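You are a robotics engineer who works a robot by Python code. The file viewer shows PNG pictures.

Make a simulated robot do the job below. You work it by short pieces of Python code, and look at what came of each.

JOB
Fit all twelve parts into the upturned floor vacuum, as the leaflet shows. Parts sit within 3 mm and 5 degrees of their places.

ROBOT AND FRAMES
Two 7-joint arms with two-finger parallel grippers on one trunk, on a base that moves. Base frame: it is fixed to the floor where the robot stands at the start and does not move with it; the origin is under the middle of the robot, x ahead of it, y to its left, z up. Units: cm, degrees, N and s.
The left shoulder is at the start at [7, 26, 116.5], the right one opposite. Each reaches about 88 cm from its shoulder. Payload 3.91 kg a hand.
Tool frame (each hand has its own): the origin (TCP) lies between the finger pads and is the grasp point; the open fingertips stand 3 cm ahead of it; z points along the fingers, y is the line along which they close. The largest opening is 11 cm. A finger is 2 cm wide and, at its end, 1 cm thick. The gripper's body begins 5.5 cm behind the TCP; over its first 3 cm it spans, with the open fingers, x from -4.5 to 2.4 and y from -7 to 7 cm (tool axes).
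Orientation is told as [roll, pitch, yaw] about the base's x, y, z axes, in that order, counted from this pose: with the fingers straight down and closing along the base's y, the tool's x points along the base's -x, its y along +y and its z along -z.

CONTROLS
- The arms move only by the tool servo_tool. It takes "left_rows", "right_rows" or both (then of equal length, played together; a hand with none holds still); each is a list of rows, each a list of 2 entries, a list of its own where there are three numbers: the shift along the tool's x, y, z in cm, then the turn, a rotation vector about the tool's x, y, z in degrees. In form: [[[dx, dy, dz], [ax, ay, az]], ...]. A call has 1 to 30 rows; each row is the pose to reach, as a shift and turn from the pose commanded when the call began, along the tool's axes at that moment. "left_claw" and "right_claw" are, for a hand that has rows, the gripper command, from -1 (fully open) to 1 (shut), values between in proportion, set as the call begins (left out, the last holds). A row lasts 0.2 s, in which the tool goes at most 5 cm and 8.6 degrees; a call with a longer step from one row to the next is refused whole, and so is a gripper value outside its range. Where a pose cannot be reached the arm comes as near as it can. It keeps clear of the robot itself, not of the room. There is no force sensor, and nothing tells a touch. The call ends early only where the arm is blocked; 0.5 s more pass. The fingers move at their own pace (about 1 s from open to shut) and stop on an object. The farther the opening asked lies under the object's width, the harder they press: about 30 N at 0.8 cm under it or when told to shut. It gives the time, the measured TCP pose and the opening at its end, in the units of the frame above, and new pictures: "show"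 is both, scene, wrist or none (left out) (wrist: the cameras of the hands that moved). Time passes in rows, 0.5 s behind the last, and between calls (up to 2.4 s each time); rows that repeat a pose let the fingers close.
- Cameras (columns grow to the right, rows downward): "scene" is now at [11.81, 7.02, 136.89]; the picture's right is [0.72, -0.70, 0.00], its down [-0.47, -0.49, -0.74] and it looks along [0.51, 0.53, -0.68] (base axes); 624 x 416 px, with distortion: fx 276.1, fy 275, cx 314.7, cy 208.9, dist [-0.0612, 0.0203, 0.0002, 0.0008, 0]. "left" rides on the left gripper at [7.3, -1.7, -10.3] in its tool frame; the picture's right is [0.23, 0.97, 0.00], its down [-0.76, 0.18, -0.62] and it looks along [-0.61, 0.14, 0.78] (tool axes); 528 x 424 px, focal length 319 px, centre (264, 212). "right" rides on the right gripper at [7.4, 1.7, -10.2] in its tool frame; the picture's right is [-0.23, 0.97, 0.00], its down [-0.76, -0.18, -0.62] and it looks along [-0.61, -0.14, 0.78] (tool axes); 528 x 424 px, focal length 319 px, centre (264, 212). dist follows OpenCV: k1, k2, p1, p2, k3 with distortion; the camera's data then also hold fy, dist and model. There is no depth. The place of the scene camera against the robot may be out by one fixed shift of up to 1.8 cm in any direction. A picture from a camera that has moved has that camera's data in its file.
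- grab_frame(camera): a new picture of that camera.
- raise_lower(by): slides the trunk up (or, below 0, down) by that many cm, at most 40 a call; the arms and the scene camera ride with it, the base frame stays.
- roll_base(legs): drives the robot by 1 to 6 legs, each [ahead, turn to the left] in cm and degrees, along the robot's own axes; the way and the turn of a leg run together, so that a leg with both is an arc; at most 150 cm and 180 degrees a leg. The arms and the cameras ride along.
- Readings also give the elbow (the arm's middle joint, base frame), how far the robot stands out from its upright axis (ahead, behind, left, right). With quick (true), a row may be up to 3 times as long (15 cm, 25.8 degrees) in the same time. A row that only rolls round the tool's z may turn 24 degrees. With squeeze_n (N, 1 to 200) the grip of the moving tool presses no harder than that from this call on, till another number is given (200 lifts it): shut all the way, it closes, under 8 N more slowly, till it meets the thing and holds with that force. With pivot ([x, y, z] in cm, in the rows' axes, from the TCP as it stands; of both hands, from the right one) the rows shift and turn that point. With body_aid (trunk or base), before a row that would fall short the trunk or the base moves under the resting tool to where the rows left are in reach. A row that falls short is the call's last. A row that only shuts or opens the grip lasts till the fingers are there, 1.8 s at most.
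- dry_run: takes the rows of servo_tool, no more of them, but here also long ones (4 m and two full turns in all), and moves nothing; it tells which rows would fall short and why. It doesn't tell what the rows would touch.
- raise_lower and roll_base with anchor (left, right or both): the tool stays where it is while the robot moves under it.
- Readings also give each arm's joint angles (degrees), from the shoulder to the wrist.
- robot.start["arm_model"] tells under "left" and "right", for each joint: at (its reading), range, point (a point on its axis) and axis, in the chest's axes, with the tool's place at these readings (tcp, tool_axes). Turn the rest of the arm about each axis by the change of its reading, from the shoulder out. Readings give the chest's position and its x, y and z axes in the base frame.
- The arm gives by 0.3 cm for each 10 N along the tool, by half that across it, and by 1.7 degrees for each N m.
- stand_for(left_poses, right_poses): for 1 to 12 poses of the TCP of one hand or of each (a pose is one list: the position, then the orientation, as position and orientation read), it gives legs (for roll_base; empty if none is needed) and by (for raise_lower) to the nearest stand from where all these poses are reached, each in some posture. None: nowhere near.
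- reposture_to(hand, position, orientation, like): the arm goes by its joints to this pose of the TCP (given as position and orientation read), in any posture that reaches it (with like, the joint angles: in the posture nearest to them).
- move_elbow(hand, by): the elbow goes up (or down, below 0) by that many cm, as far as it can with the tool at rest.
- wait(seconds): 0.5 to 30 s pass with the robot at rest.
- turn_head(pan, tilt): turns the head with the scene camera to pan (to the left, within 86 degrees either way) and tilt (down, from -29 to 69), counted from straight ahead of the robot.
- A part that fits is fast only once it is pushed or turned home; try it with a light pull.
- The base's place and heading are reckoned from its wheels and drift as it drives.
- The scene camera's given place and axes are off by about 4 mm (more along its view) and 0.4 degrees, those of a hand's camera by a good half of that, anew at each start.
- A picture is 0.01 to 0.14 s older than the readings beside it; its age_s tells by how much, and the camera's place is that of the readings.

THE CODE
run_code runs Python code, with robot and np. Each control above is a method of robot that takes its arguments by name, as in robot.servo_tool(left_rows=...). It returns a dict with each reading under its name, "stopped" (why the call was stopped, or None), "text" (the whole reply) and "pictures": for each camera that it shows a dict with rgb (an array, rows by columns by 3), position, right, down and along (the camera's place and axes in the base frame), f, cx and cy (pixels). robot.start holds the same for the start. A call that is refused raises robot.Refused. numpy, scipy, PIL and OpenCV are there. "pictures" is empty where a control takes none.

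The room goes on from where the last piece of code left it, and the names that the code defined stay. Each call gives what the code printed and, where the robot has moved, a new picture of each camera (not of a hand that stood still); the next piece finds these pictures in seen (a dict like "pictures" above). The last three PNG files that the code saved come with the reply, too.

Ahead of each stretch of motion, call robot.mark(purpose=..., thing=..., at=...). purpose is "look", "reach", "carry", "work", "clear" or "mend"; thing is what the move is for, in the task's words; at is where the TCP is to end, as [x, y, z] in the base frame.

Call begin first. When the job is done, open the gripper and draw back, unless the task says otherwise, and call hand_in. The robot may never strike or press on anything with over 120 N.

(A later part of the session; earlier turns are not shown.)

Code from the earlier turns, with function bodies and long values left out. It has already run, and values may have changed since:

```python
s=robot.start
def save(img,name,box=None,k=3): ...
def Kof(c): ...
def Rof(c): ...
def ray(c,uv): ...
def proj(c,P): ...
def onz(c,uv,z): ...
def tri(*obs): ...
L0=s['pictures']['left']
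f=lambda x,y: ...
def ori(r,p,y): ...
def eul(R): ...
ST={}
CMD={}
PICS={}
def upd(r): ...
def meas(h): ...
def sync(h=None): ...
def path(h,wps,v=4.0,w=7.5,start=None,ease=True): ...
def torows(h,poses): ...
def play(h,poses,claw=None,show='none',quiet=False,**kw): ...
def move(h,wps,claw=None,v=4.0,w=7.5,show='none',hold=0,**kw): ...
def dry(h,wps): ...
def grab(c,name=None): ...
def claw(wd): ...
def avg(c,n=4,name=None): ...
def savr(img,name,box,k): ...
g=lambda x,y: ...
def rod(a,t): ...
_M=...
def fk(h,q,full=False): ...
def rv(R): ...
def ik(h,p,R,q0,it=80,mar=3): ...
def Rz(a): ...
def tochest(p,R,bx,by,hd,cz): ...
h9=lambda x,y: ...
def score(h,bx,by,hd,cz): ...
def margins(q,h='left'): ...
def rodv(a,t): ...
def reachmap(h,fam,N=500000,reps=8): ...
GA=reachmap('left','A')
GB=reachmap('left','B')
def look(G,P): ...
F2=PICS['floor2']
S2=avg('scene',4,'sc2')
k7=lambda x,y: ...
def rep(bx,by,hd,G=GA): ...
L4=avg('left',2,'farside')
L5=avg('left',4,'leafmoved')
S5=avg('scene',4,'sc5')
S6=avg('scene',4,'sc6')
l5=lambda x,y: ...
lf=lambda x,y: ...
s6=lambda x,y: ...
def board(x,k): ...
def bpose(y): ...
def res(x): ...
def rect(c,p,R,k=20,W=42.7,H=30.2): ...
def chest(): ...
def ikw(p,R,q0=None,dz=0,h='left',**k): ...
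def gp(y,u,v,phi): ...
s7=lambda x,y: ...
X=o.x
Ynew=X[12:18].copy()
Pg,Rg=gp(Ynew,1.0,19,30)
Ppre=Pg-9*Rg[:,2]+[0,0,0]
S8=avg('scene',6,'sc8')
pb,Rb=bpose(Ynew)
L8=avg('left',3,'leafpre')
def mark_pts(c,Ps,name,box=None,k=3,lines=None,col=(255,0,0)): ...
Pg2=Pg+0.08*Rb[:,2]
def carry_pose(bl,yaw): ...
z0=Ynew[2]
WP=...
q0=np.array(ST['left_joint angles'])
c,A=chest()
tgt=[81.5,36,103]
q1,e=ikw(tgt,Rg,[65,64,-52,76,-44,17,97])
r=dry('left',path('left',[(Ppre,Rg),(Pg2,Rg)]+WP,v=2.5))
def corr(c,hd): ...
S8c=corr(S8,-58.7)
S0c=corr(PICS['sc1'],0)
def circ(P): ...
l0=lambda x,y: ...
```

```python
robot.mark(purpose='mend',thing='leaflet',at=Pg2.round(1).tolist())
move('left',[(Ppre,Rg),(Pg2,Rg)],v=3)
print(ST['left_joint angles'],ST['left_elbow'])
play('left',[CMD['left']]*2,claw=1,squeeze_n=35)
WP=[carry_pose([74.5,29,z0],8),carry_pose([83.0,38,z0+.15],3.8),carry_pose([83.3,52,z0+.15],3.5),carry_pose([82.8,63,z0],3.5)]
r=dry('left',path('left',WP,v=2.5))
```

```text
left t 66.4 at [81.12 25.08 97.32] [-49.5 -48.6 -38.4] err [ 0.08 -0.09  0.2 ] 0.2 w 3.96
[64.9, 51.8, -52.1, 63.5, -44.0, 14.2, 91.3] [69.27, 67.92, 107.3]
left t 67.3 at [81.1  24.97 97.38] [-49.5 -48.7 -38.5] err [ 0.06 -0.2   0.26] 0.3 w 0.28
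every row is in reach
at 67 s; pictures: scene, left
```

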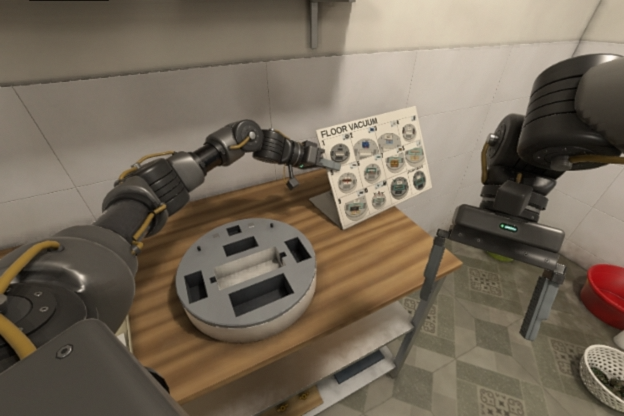

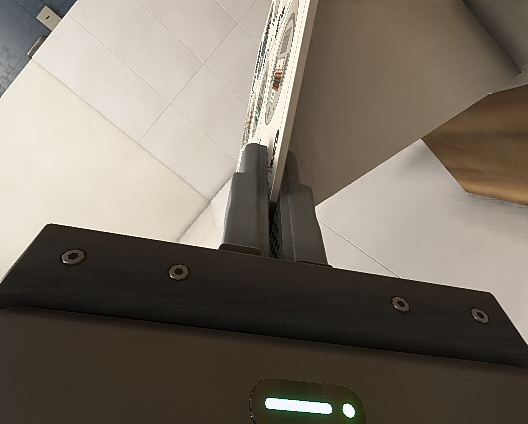

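```python
robot.mark(purpose='mend',thing='leaflet',at=WP[-1][0].round(1).tolist())
move('left',WP[:2],v=1.8)
print(ST['left_joint angles'],ST['left_elbow'])
S9=avg('scene',3); S9c=corr(S9,-58.7)
def outline(y):
    p,R=bpose(np.array(y,float)); return [p+R@board(X[:6],k) for k in('BL','BR','TR','TL','BL')]
mark_pts(S9c,[],'a.png',(170,80,470,300),4,lines=[outline([83,38,z0,-.3,30.3,3.8])])
```

```text
left t 70.1 at [92.8  37.65 97.51] [-49.4 -48.7 -44.9] err [ 0.07 -0.1   0.24] 0.3 w 0.28
[84.5, 49.3, -97.2, 19.2, -38.8, 66.9, 83.1] [69.32, 64.64, 113.4]
at 70 s; pictures: scene, left, a.png
```

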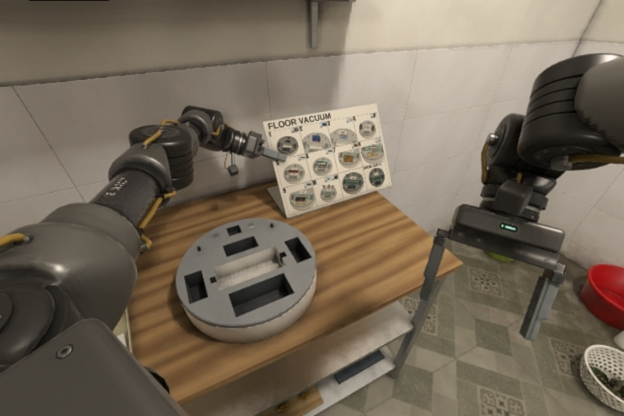

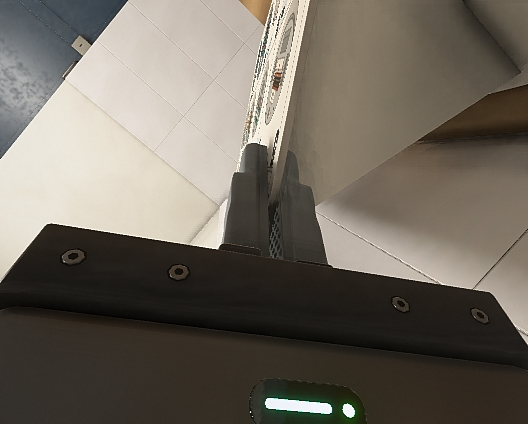

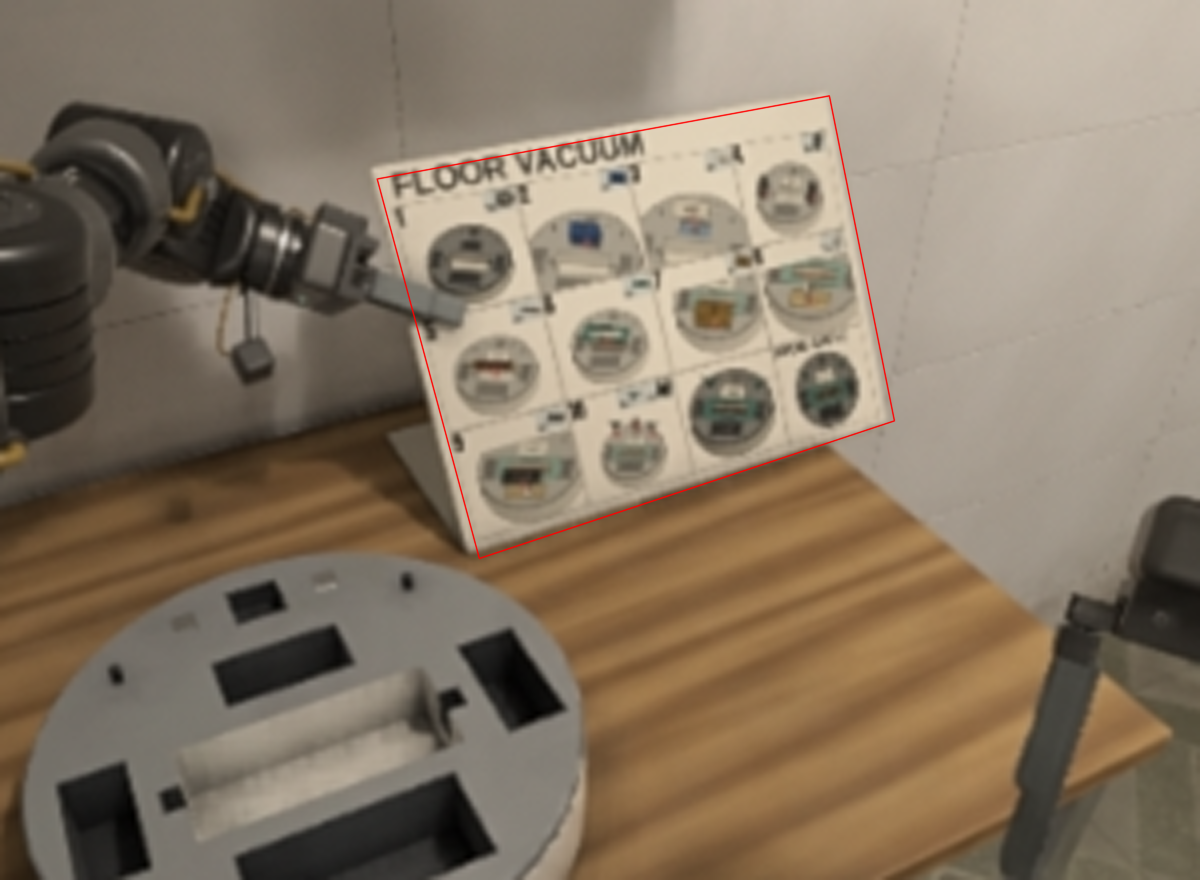

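```python
WP=[carry_pose([83.0,52,z0+.05],3.5),carry_pose([82.5,62.6,z0-.15],3.5)]
move('left',WP,v=2.2)
print(ST['left_joint angles'],ST['left_elbow'])
S9=avg('scene',3); S9c=corr(S9,-58.7)
mark_pts(S9c,[],'a.png',(120,80,420,300),4,lines=[outline([82.6,63.5,z0,-.3,30.0,3.5])])
```

```text
left t 73.0 at [92.18 62.06 97.2 ] [-49.2 -48.7 -45.6] err [-0.05 -0.24  0.23] 0.5 w 0.28
[88.3, 78.0, -102.8, 38.6, -54.1, 73.7, 62.6] [69.5, 83.37, 115.42]
at 73 s; pictures: scene, left, a.png
```

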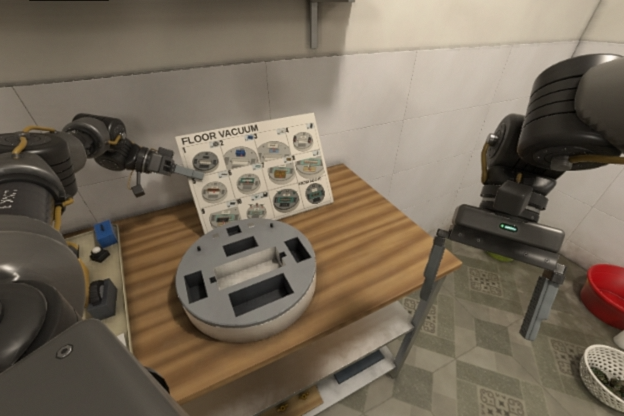

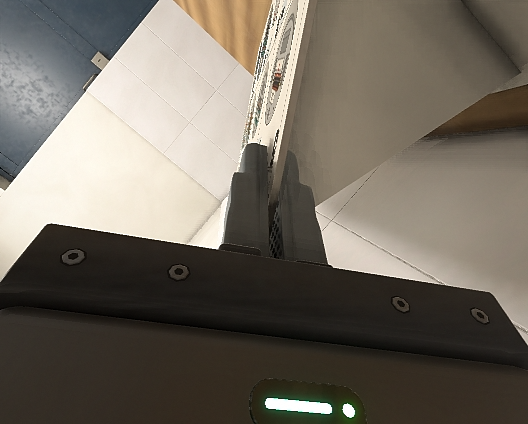

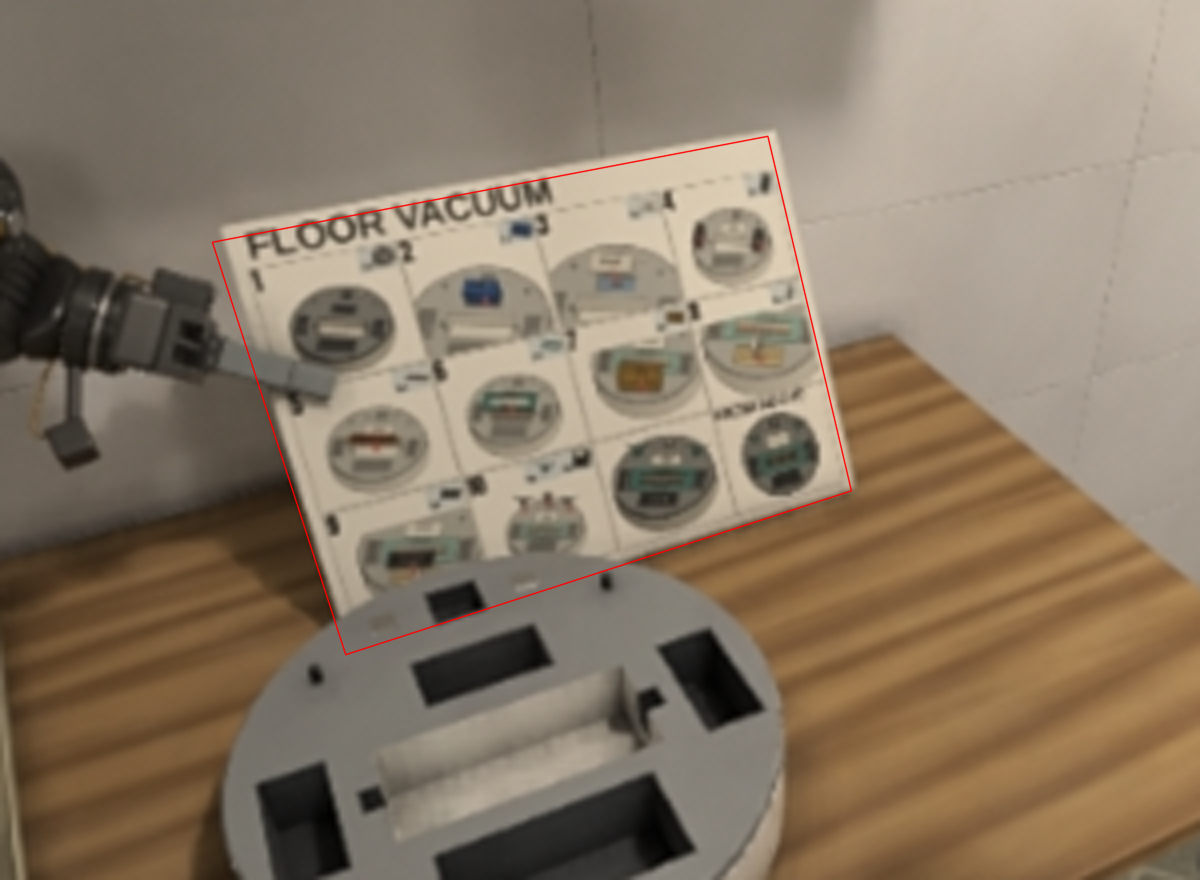

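```python
p,R=CMD['left']
q=np.array(ST['left_joint angles'])
seq=[(p+[-0.4,6,0.3],R),([88,77,103],ori(0,0,-15)),([94,90,94],ori(0,0,-5)),([96.5,90.7,88],ori(0,0,-5))]
for P_,R_ in seq:
    q,e=ikw(P_,R_,q);print(P_,q,round(e,2))
dry('left',path('left',seq))
k7=lambda x,y:(50+x/7-.43,190+y/7-.43)
S2c=corr(S2,-89)
print('battery top',[onz(S2c,k7(*u),84.3).round(1) for u in[(1168,105),(1245,98),(1258,172),(1175,180)]])
save(L4,'a.png',(0,0,360,110),4)
```

```text
[91.83 68.3  97.27] [  98.1    82.24 -120.23   38.21  -49.24   81.75   63.08] 0.0
[88, 77, 103] [ 129.39   67.72 -144.     45.73  -81.     25.1   107.48] 10.32
[94, 90, 94] [ 124.24   78.41 -144.     28.81  -81.     20.94   91.25] 2.99
[96.5, 90.7, 88] [  71.04   65.65 -144.      5.    -63.08   70.68   99.75] 5.84
left hand would fall short: row 7, 8, 9, 10, 11, 12, 13, 14, 15, 16, 17, 18, 19, 20 (row 7: joint 5 at its end (1 is at the shoulder); short by 1.2 cm and 8.0 degrees; another posture of the arm reaches the last pose; with body_aid the robot looks for a place from which the rows are in reach)
battery top [array([99.4, 92.7, 84.3]), array([99.9, 88.6, 84.3]), array([92.4, 86.4, 84.3]), array([91.8, 90.5, 84.3])]
at 73 s; pictures: scene, a.png
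```

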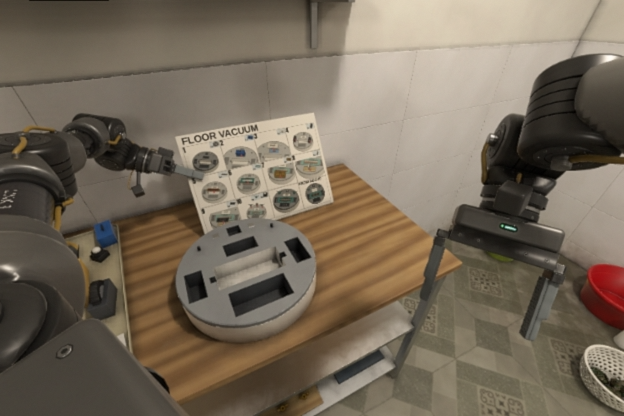

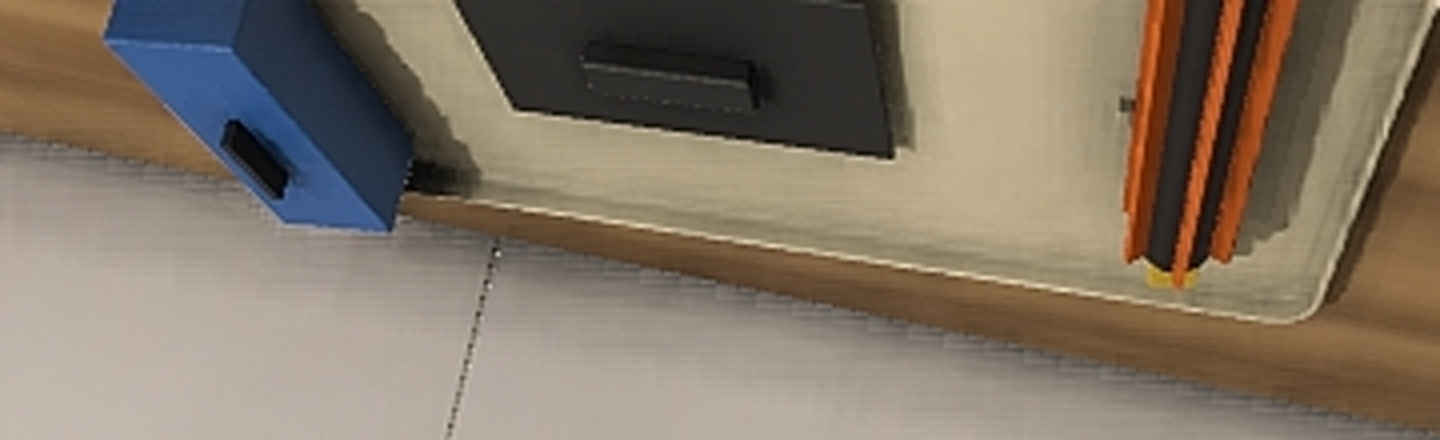

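```python
rep(6.8,66.6,-58.7,GA);rep(6.8,66.6,-58.7,GB)
def allik(p,R,dz=0,n=60,seed=0):
    rng=np.random.default_rng(seed);rg=_M['left'][5];out=[]
    for i in range(n):
        q,e=ikw(p,R,rng.uniform(rg[:,0],rg[:,1]),dz=dz,it=60)
        if e<0.05 and all(np.abs(q-o).max()>12 for o in out): out.append(q)
    c,A=chest()
    for q in sorted(out,key=lambda q:-margins(q).min())[:6]:
        print('  ',np.round(q),'m %.0f'%margins(q).min(),'elbow',c+[0,0,dz]+A@fk('left',q,True)[2][3])
print('battery');allik([96.3,90.3,87.5],ori(0,0,15))
print('battery -5');allik([96.3,90.3,87.5],ori(0,0,15),-5)
print('view');allik([87,80,101],ori(0,0,0))
print('vbat');allik([70,55,90],ori(0,0,-86))
```

```text
(6.8, 66.6, -58.7)
       batter  cover wheelA wheelB roller  guard    bin filter    lid brushA brushB caster   vbin    vwL    vwR   vbat  vpinL  vpinR  vcast
 104.0     24      3     10     12      9     12     14      9     25     22     14     20      6     10      5     12     14      5     11
 108.0     26      3     13     15     14     17     17     11     28     24     18     24      5      9      8     15     17      8     14
 112.0     24      2     17     17     14     20     20     13     31     27     21     27      6      9     10     17     20     11     17
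 116.6     12      4     21     21      6     25     24     15     33     31     26     30      6      9      8     20     24     11     20
 121.0      1      5     24     24     -1     28     27     16     26     34     29     34      6      9      4     18     26      7     16
 125.0     -1      8     28     27     -1     31     31     13      7     38     34     38      6     10      1     12     27      3     11
(6.8, 66.6, -58.7)
       batter  cover wheelA wheelB roller  guard    bin filter    lid brushA brushB caster   vbin    vwL    vwR   vbat  vpinL  vpinR  vcast
 104.0     19      3     25     17     -1     19     20      1      9      3      9     21      7     10     11     20     26     21     27
 108.0     21      4     27     20     -1     21     23      2     11      9     13     25      5      9     12     20     28     21     27
 112.0     21      3     28     23     -1     22     26      5     13     13     15     29      5      9     13     21     29     21     27
 116.6     18      4     27     26     -1     23     30      9     17     18     18     32      6      9     15     21     29     21     27
 121.0     11      5     28     29     -1     26     33     11     20     24     22     28      5      9     16     22     28     21     27
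 125.0     10      8     27     32     -1     29     33     -1     15     27     23     25      6     10     17     22     27     21     26
battery
   [ 32.  68.  60.  22. -48. -96.  42.] m 19 elbow [ 67.49  85.92 107.31]
   [  34.   60.   45.   36.   31. -103.  -25.] m 12 elbow [ 67.48  81.52 103.38]
   [  29.   59.   62.   40.  -18. -104.   16.] m 11 elbow [ 66.6   83.27 102.25]
   [  29.   58.   55.   42.    7. -105.   -5.] m 10 elbow [ 66.62  82.41 101.76]
   [ 39.  73.  47.  11. -51. -87.  47.] m 9 elbow [ 68.    86.55 110.78]
   [-58. 108. -22.  40. -17.  58. 167.] m 5 elbow [ 69.27  83.4  119.71]
battery -5
   [ 127.   69.  128.   38.   36.   61. -150.] m 19 elbow [ 69.    83.49 116.83]
   [-48. 110. -24.  39. -33.  60. 154.] m 18 elbow [ 69.02  83.15 117.26]
   [ 120.   71.  130.   29.   48.   62. -138.] m 17 elbow [ 68.95  84.56 114.65]
   [ 43.  73.  53.  17. -56. -99.  50.] m 15 elbow [ 68.1   86.55 106.43]
   [ -49.  113.  -50.   43.   22.   60. -162.] m 10 elbow [ 68.87  83.08 118.22]
   [ 53.  76.  37.   9. -57. -91.  51.] m 7 elbow [ 68.25  86.91 109.19]
view
   [-12. 127. -39.  83. -40.  42. 152.] m 20 elbow [ 62.92  84.15 136.96]
   [ 127.   37.   98.   78.   64.   34. -153.] m 19 elbow [ 66.17  67.31 133.08]
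   [ 133.   37.  104.   81.   52.   39. -159.] m 13 elbow [ 65.26  68.84 135.28]
   [ -3. 115. -22.  76. -71.  31. 136.] m 13 elbow [ 64.26  88.6  131.49]
   [ -61.  142.  -89.   75.   77.   27. -146.] m 5 elbow [ 67.21  66.04 130.14]
   [ -53.  143.  -82.   78.   64.   34. -153.] m 4 elbow [ 66.15  67.34 133.12]
vbat
   [115.   1. 124. 114.  49.  11. 132.] m 23 elbow [ 53.5   45.65 131.02]
   [-47. 122.  24. 113. -57.   9. 108.] m 19 elbow [ 68.58  75.39 128.67]
   [105.  -4. 110. 113.  67.   7. 136.] m 17 elbow [ 52.02  42.43 125.39]
   [-42. 131.   8. 114. -42.  12. 111.] m 16 elbow [ 66.8   72.1  132.98]
   [ 117.   67. -128.  112.  -75.    5.  105.] m 9 elbow [ 69.95  77.81 122.47]
   [127.  11. 142. 115.  24.  13. 127.] m 5 elbow [ 56.61  52.12 136.35]
at 73 s; pictures: none, as the robot has not moved
```

```python
p,R=CMD['left']
V1=([86,80,105],ori(0,0,-15))
for mid in([([84,72,104],R)],[([80,70,106],ori(-30,-35,-50))],[([80,70,106],ori(-45,-30,-60)),([82,74,106],ori(-15,-5,-50))],[([84,72,106],ori(-20,-40,-60)),([84,76,106],ori(0,-10,-50))]):
    dry('left',path('left',[(p+[-0.4,6,0.3],R)]+mid+[V1],v=5,w=8.5,ease=False))
q,e=ikw([85,73,103],R);print(q,e)
q1,e=ikw(*V1,[-12,127,-39,83,-40,42,140]);print(q1,e)
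c,A=chest()
for t in np.linspace(0,1,7):
    P_,R_,ps,_=fk('left',q+(q1-q)*t,True);print(c+A@P_,eul(A@R_),c+A@ps[3],c+A@ps[5])
```

```text
left hand would fall short: row 3, 4, 5, 6, 7, 8, 9, 10, 11, 12, 13, 14 (row 3: joint 5 at its end (1 is at the shoulder); short by 1.8 cm and 0.0 degrees; another posture of the arm reaches the last pose; with body_aid the robot looks for a place from which the rows are in reach)
every row is in reach
left hand would fall short: row 3, 4, 5, 6, 7, 8, 9, 10, 11, 12, 13, 14 (row 3: joint 3, 5 at its end (1 is at the shoulder); short by 3.4 cm and 5.0 degrees; another posture of the arm reaches the last pose; with body_aid the robot looks for a place from which the rows are in reach)
every row is in reach
[ 71.22 101.6  -75.84  65.38 -61.62  67.4   62.99] 0.0001041677114785835
[ -4.84 126.91 -33.47  82.09 -55.67  41.57 129.46] 1.330574769041655e-05
[ 85.  73. 103.] [-49.83 -48.54 -44.9 ] [ 62.81  96.83 118.7 ] [ 88.73  89.77 111.12]
[ 84.71  76.74 101.84] [-45.   -35.28 -40.51] [ 61.54  98.01 121.37] [ 87.53  92.   112.82]
[ 84.57  79.86 101.84] [-38.37 -23.64 -35.84] [ 60.62  98.16 124.78] [ 86.62  92.91 115.49]
[ 84.66  81.95 102.66] [-30.18 -14.05 -30.68] [ 60.16  97.07 128.54] [ 86.1   92.19 118.6 ]
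[ 85.    82.73 103.84] [-20.71  -6.87 -25.14] [ 60.22  94.67 132.22] [ 85.92  89.71 121.49]
[ 85.51  82.06 104.81] [-10.43  -2.26 -19.7 ] [ 60.77  90.99 135.37] [ 85.97  85.54 123.49]
[ 86.  80. 105.] [ -0.   0. -15.] [ 61.72  86.2  137.54] [ 85.99  80.   124.  ]
at 73 s; pictures: scene
```

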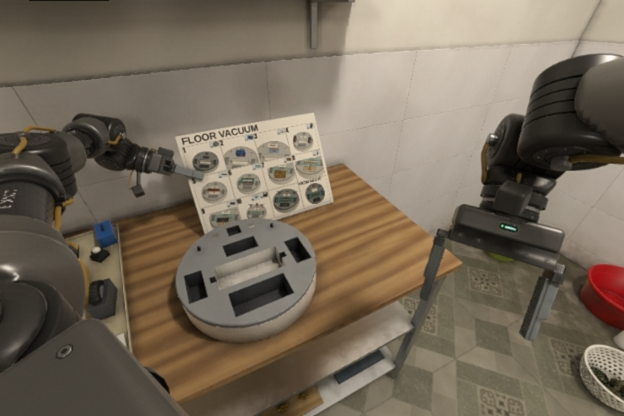

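```python
save(S5,'a.png',(160,10,320,100),6);save(F2,'b.png',(450,15,610,105),6)
print(tri((corr(S5,-58.7),(178.5,36)),(corr(F2,0),(468,41))))
print('right end',tri((corr(S2,-89),(532,36)),(corr(S6,-58.7),(354,0))))
for x in(80,85,90): 
    o,v=ray(corr(S2,-89),(300,39));print(o+v*(x-o[0])/v[0])
```

```text
(array([ 80.97, 140.18, 138.84]), [0.49, 0.49])
right end (array([-12.74,  76.5 , 137.07]), [0.32, 0.32])
[ 80.    59.73 138.13]
[ 85.    59.71 138.15]
[ 90.    59.69 138.17]
at 73 s; pictures: a.png, b.png
```

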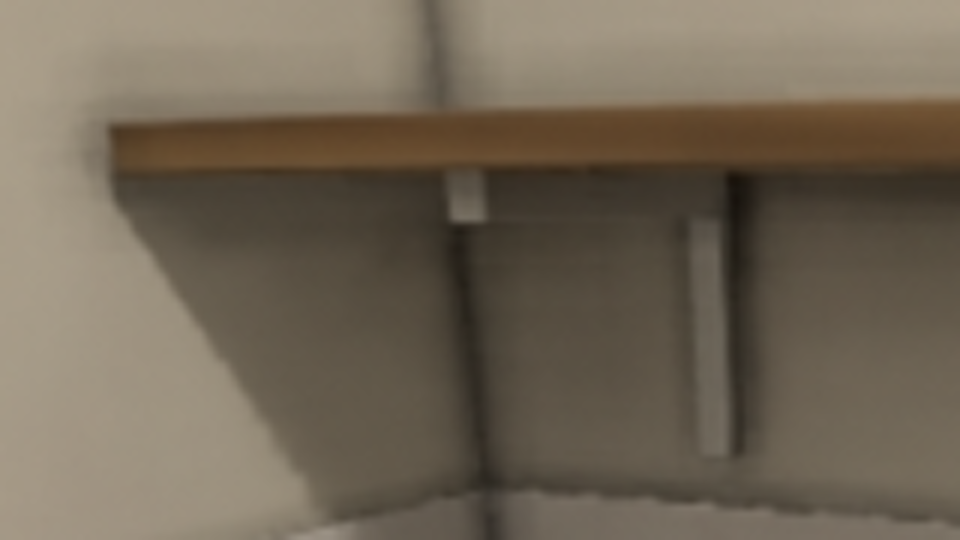

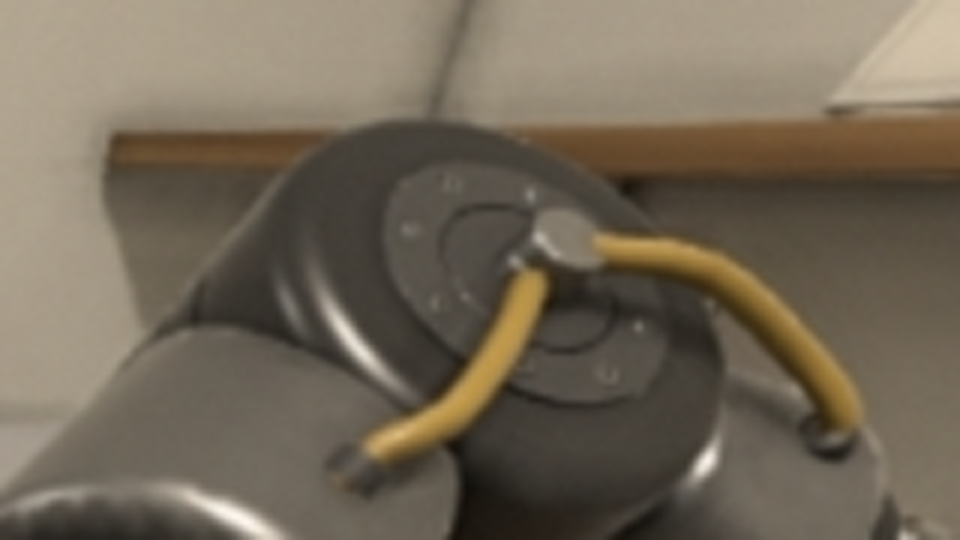

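```python
p,R=CMD['left']
V1=([86,80,101],ori(0,0,-10))
wps=[(p+[-0.4,6,0.3],R),([84,72,102],ori(-20,-40,-60)),([84,76,101],ori(0,-10,-50)),V1]
r=dry('left',path('left',wps))
if 'every row' in r['text']:
    robot.mark(purpose='clear',thing='leaflet',at=(p+[-0.4,6,0.3]).round(1).tolist())
    play('left',[CMD['left']],claw=claw(3.0),squeeze_n=200)
    ps=path('left',wps)
    play('left',ps[:2])
    robot.mark(purpose='reach',thing='battery',at=[96.3,90.3,87.5])
    play('left',ps[2:])
    print(ST['left_joint angles'],ST['left_elbow'])
    A1=avg('left',3,'bat1');save(A1,'a.png',(0,0,528,290),3)
```

```text
every row is in reach
left t 74.3 at [92.26 62.34 97.12] [-49.5 -48.2 -45.3] err [0.03 0.04 0.15] 0.4 w 2.95
left t 75.2 at [91.61 68.41 97.46] [-49.5 -48.3 -45.3] err [-0.13  0.07  0.14] 0.3 w 2.95
left t 78.8 at [ 85.83  79.85 101.12] [ 0.1  0.  -9.8] err [-0.17 -0.15  0.12] 0.2 w 2.95
[2.5, 113.7, -22.2, 79.3, -75.4, 26.7, 126.7] [64.1, 90.18, 130.88]
at 79 s; pictures: scene, left, a.png
```

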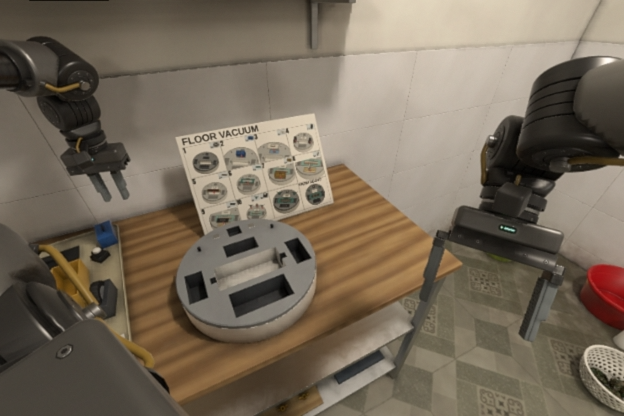

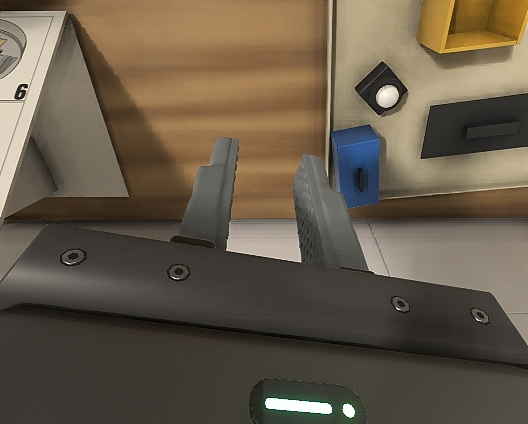

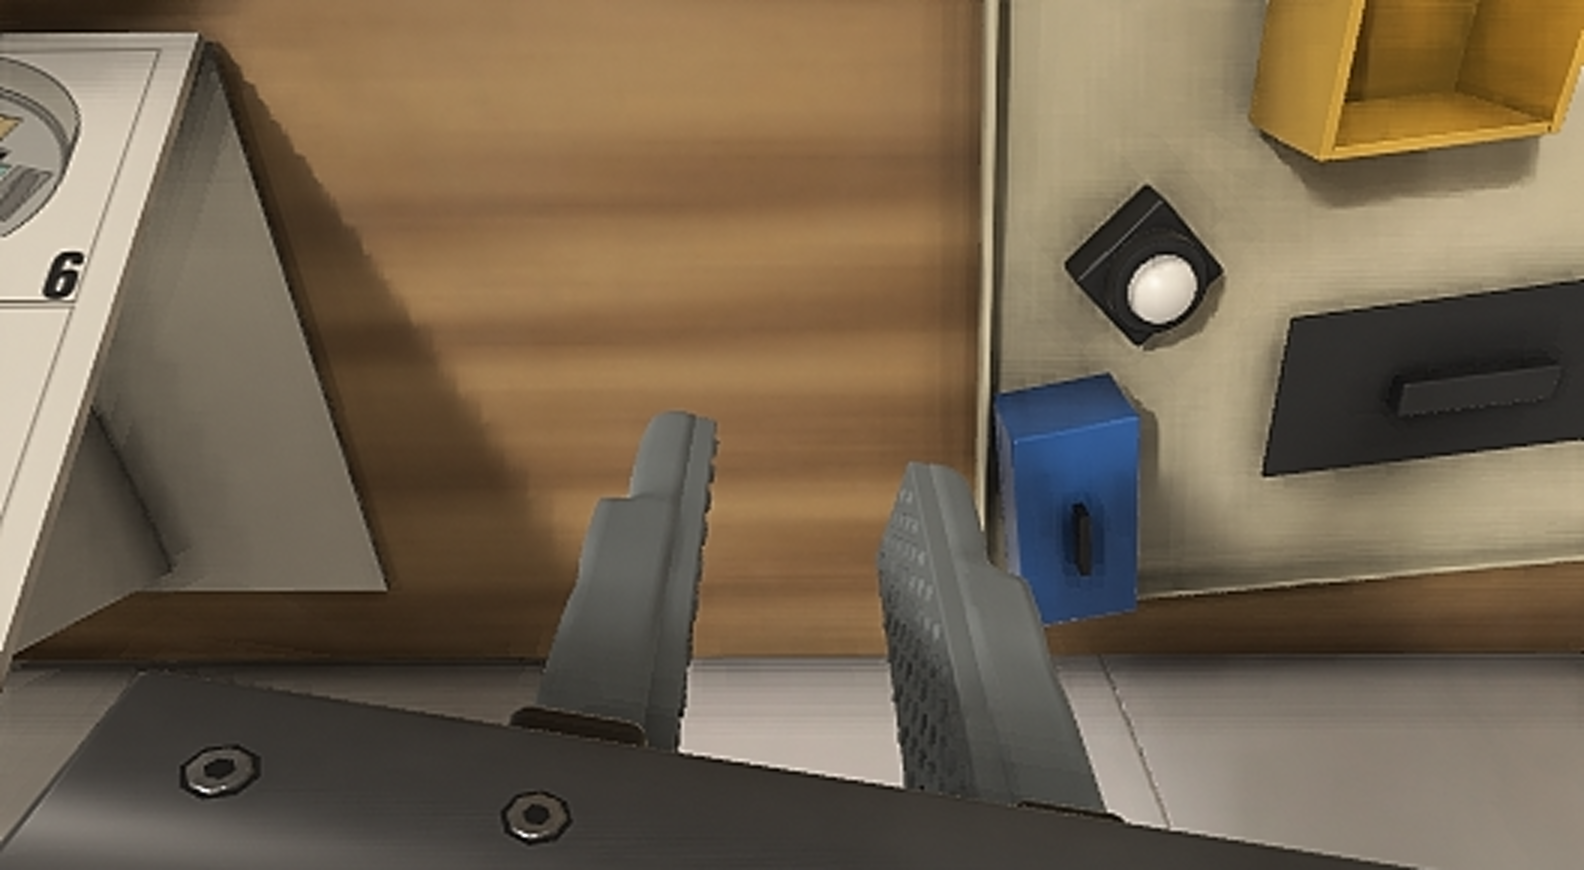

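```python
z3=lambda x,y:(x/3-1/3,y/3-1/3)
for z in(84,85): print([onz(A1,z3(*u),z).round(2) for u in[(1014,441),(1139,416),(1137,609),(1084,541)]])
print('leaflet BL',onz(A1,z3(200,33),81),'wall',onz(A1,z3(1100,655),80.7))
dry('left',path('left',[([94.5,90,94],ori(0,0,14)),([96.3,90.4,87.5],ori(0,0,14))]))
```

```text
[array([91.89, 87.17, 84.  ]), array([90.83, 90.85, 84.  ]), array([98.17, 92.88, 84.  ]), array([95.43, 90.28, 84.  ])]
[array([91.39, 86.89, 85.  ]), array([90.37, 90.43, 85.  ]), array([97.44, 92.38, 85.  ]), array([94.81, 89.88, 85.  ])]
leaflet BL [82.65 63.74 81.  ] wall [103.01  93.64  80.7 ]
every row is in reach
at 79 s; pictures: scene
```

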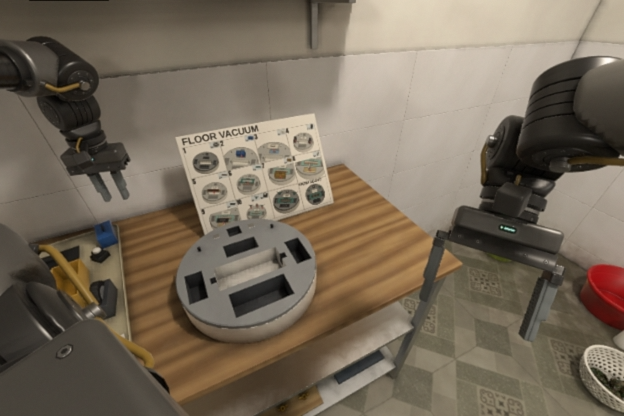

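```python
def shot(name,n=3):
    p=avg('left',n,name); p['tcp']=meas('left'); p['cmd']=CMD['left']; p['w']=ST['left_grip_width']; p['q']=np.array(ST['left_joint angles']); p['chest']=np.array(ST['chest position']); return p
A1['tcp']=meas('left');A1['cmd']=CMD['left'];A1['w']=2.95
move('left',[([94.0,89.7,92.5],ori(0,0,15.5))])
print(ST['left_joint angles'],ST['left_elbow'],ST['chest position'])
A2=shot('bat2');save(A2,'a.png',(170,30,370,230),6);save(A1,'b.png',(315,110,405,220),10)
tp,tR=A2['tcp'];print(tR.T@(A2['position']-tp),(tR.T@Rof(A2)).T)
```

```text
left t 80.4 at [93.93 89.71 92.57] [ 0.2 -0.2 15.5] err [-0.07  0.01  0.07] 0.3 w 2.95
[-37.8, 107.5, -14.8, 43.1, -57.6, 47.1, 136.1] [68.6, 85.1, 123.22] [6.85, 66.65, 116.49]
[  7.26  -1.61 -10.31] [[ 0.23  0.97  0.  ]
 [-0.76  0.18 -0.62]
 [-0.61  0.14  0.78]]
at 80 s; pictures: scene, left, a.png, b.png
```

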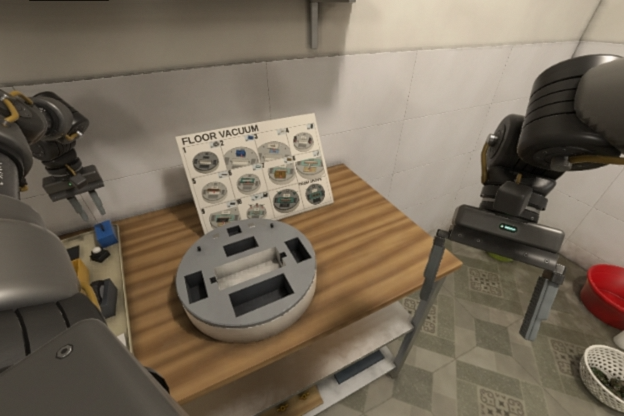

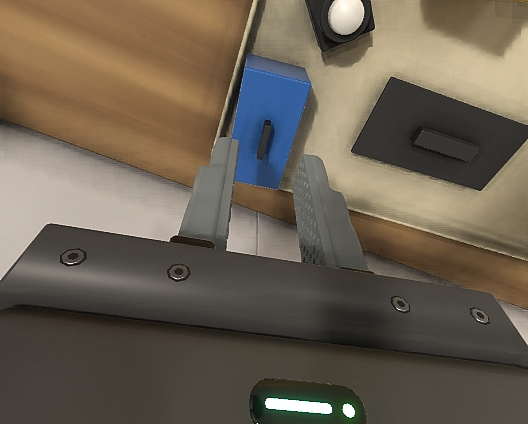

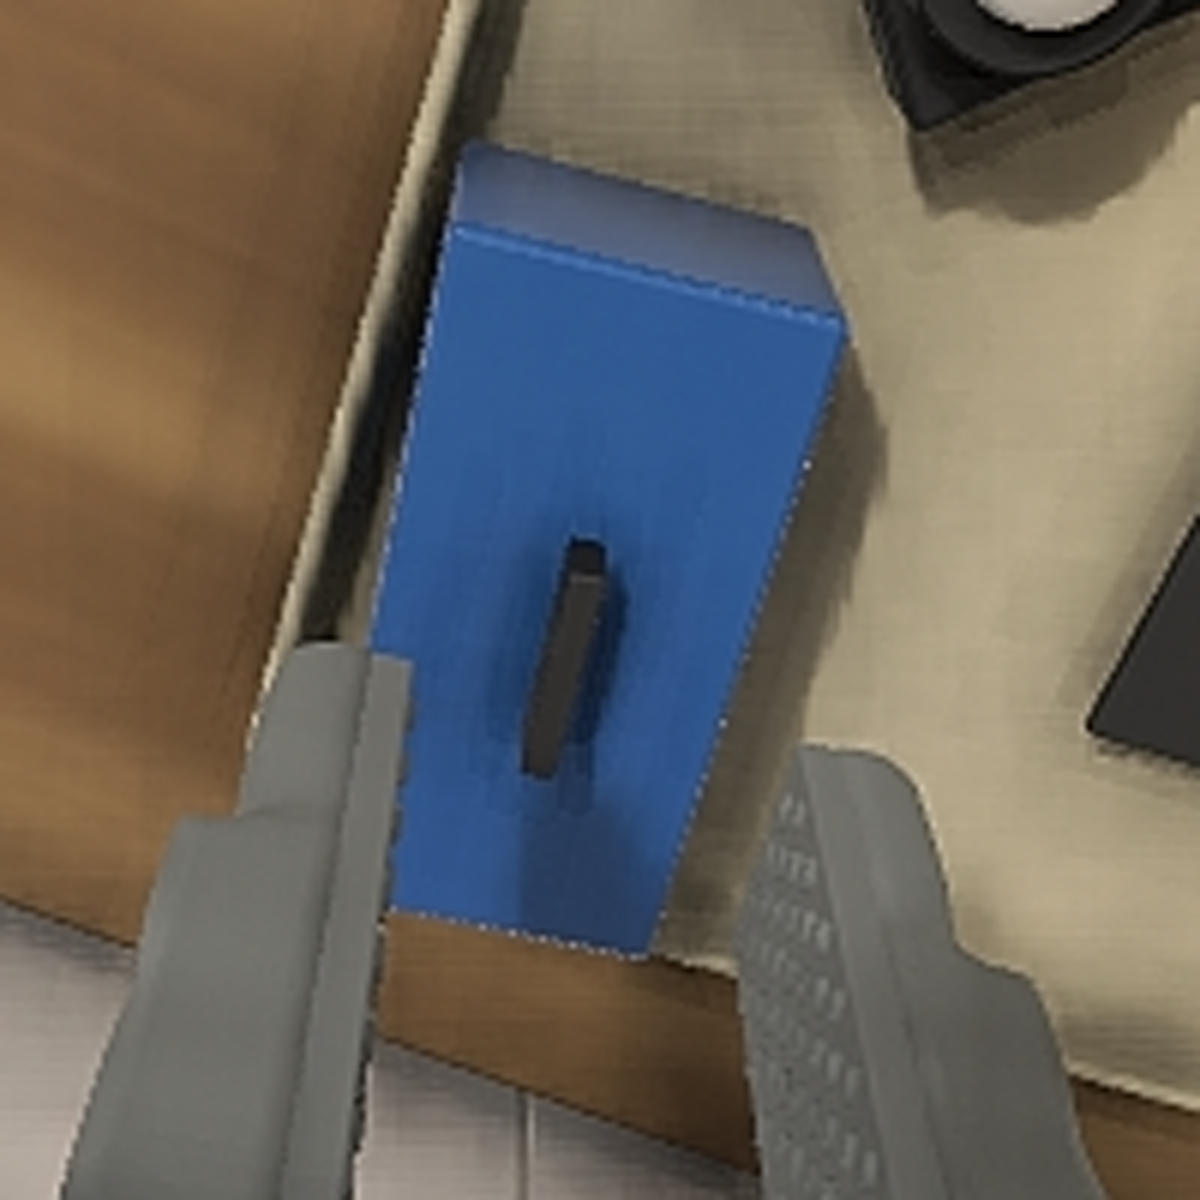

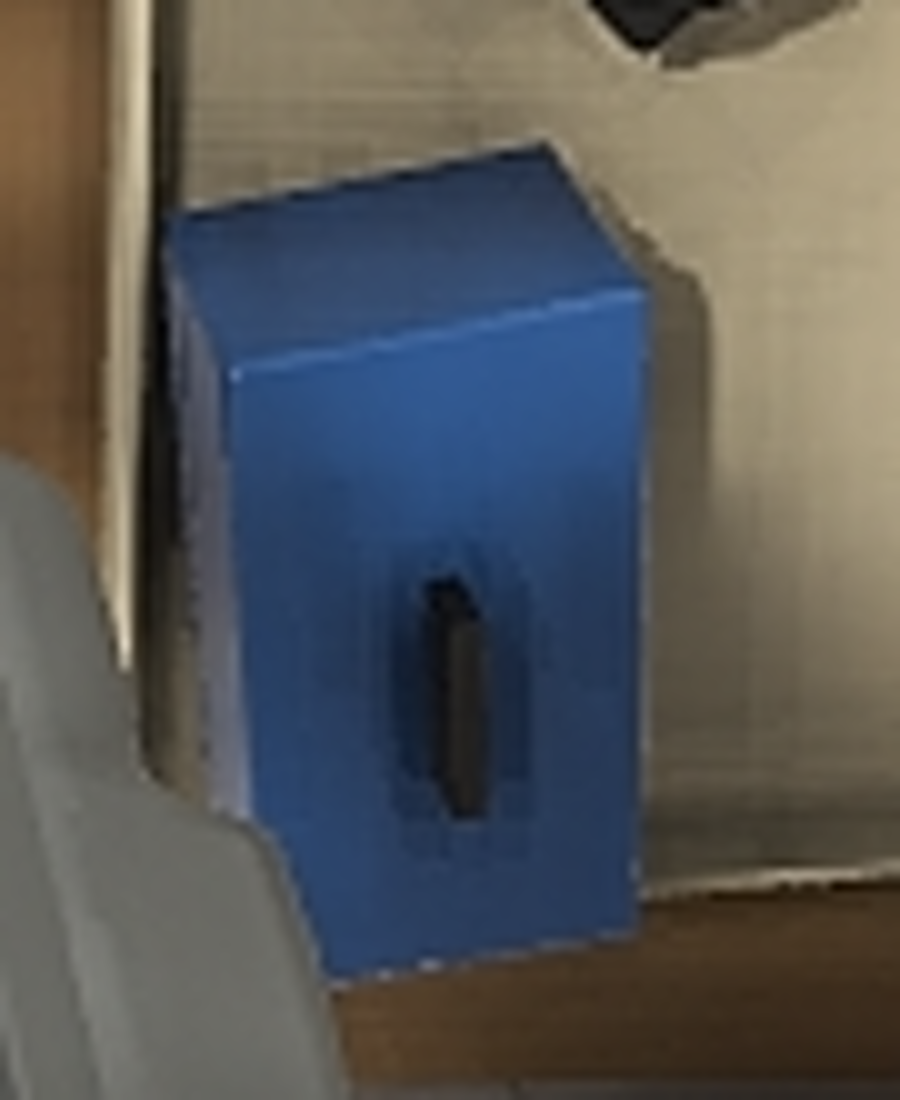

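```python
np.set_printoptions(precision=3)
for c_ in(A1,A2):
    tp,tR=c_['tcp'];print(tR.T@(c_['position']-tp),rv(tR.T@Rof(c_))*57.3, np.array(c_['position']))
tp=np.array(s['left_position']);tR=ori(*s['left_orientation']);print(tR.T@(L0['position']-tp),rv(tR.T@Rof(L0))*57.3)
def Z(o,k): return lambda x,y:np.array([o[0]+(x+.5)/k-.5,o[1]+(y+.5)/k-.5])
a2=Z((170,30),6);a1=Z((315,110),10)
for nm,u1,u2 in[('top NR',(230,375),(452,226)),('top NL',(648,290),(848,322)),('top FL',(640,934),(650,960)),('bot NR',(165,220),(465,140)),('bot NL',(546,142),(810,226)),('tab top N',(467,622),(586,576)),('tab top F',(468,820),(538,777)),('tab bot N',(441,578),(587,539))]:
    print(nm,*tri((A1,a1(*u1)),(A2,a2(*u2))))
tp,tR=A2['tcp']
for w_,obs in((2.95,[a2(803,745),a2(735,920),a2(413,660)]),(11.02,[np.array(l5(902,511)),np.array(l5(853,599)),np.array(l5(213,366))])):
    for P_,ob in zip([(1,w_/2,3),(-1,w_/2,3),(1,-w_/2,3)],obs): print(P_,proj(A2,tp+tR@P_)[0],ob)
save(A2,'a.png',(195,125,345,275),8);save(L5,'b.png',(60,105,470,300),3)
```

```text
[  7.298  -1.679 -10.143] [-32.571 -25.899  73.811] [ 78.35  79.42 111.26]
[  7.26   -1.614 -10.311] [-32.455 -25.781  73.773] [ 87.34  86.17 102.85]
[  7.343  -1.817 -10.22 ] [-32.504 -25.832  73.833]
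top NR [92.429 87.587 82.827] [0.12, 0.12]
top NL [91.307 91.462 82.871] [0.15, 0.15]
top FL [99.606 94.009 81.94 ] [0.15, 0.15]
bot NR [92.453 87.566 79.207] [0.13, 0.13]
bot NL [91.331 91.426 79.306] [0.17, 0.17]
tab top N [94.73  90.367 83.441] [0.11, 0.11]
tab top F [97.277 91.104 83.192] [0.15, 0.15]
tab bot N [94.679 90.316 82.63 ] [0.15, 0.15]
(1, 1.475, 3) [298.651 147.396] [303.417 153.75 ]
(-1, 1.475, 3) [286.861 182.998] [292.083 182.917]
(1, -1.475, 3) [235.254 133.733] [238.417 139.583]
(1, 5.51, 3) [379.746 164.873] [380.333 170.   ]
(-1, 5.51, 3) [362.381 197.95 ] [364.    199.333]
(1, -5.51, 3) [142.282 113.697] [150.667 121.667]
at 80 s; pictures: a.png, b.png
```

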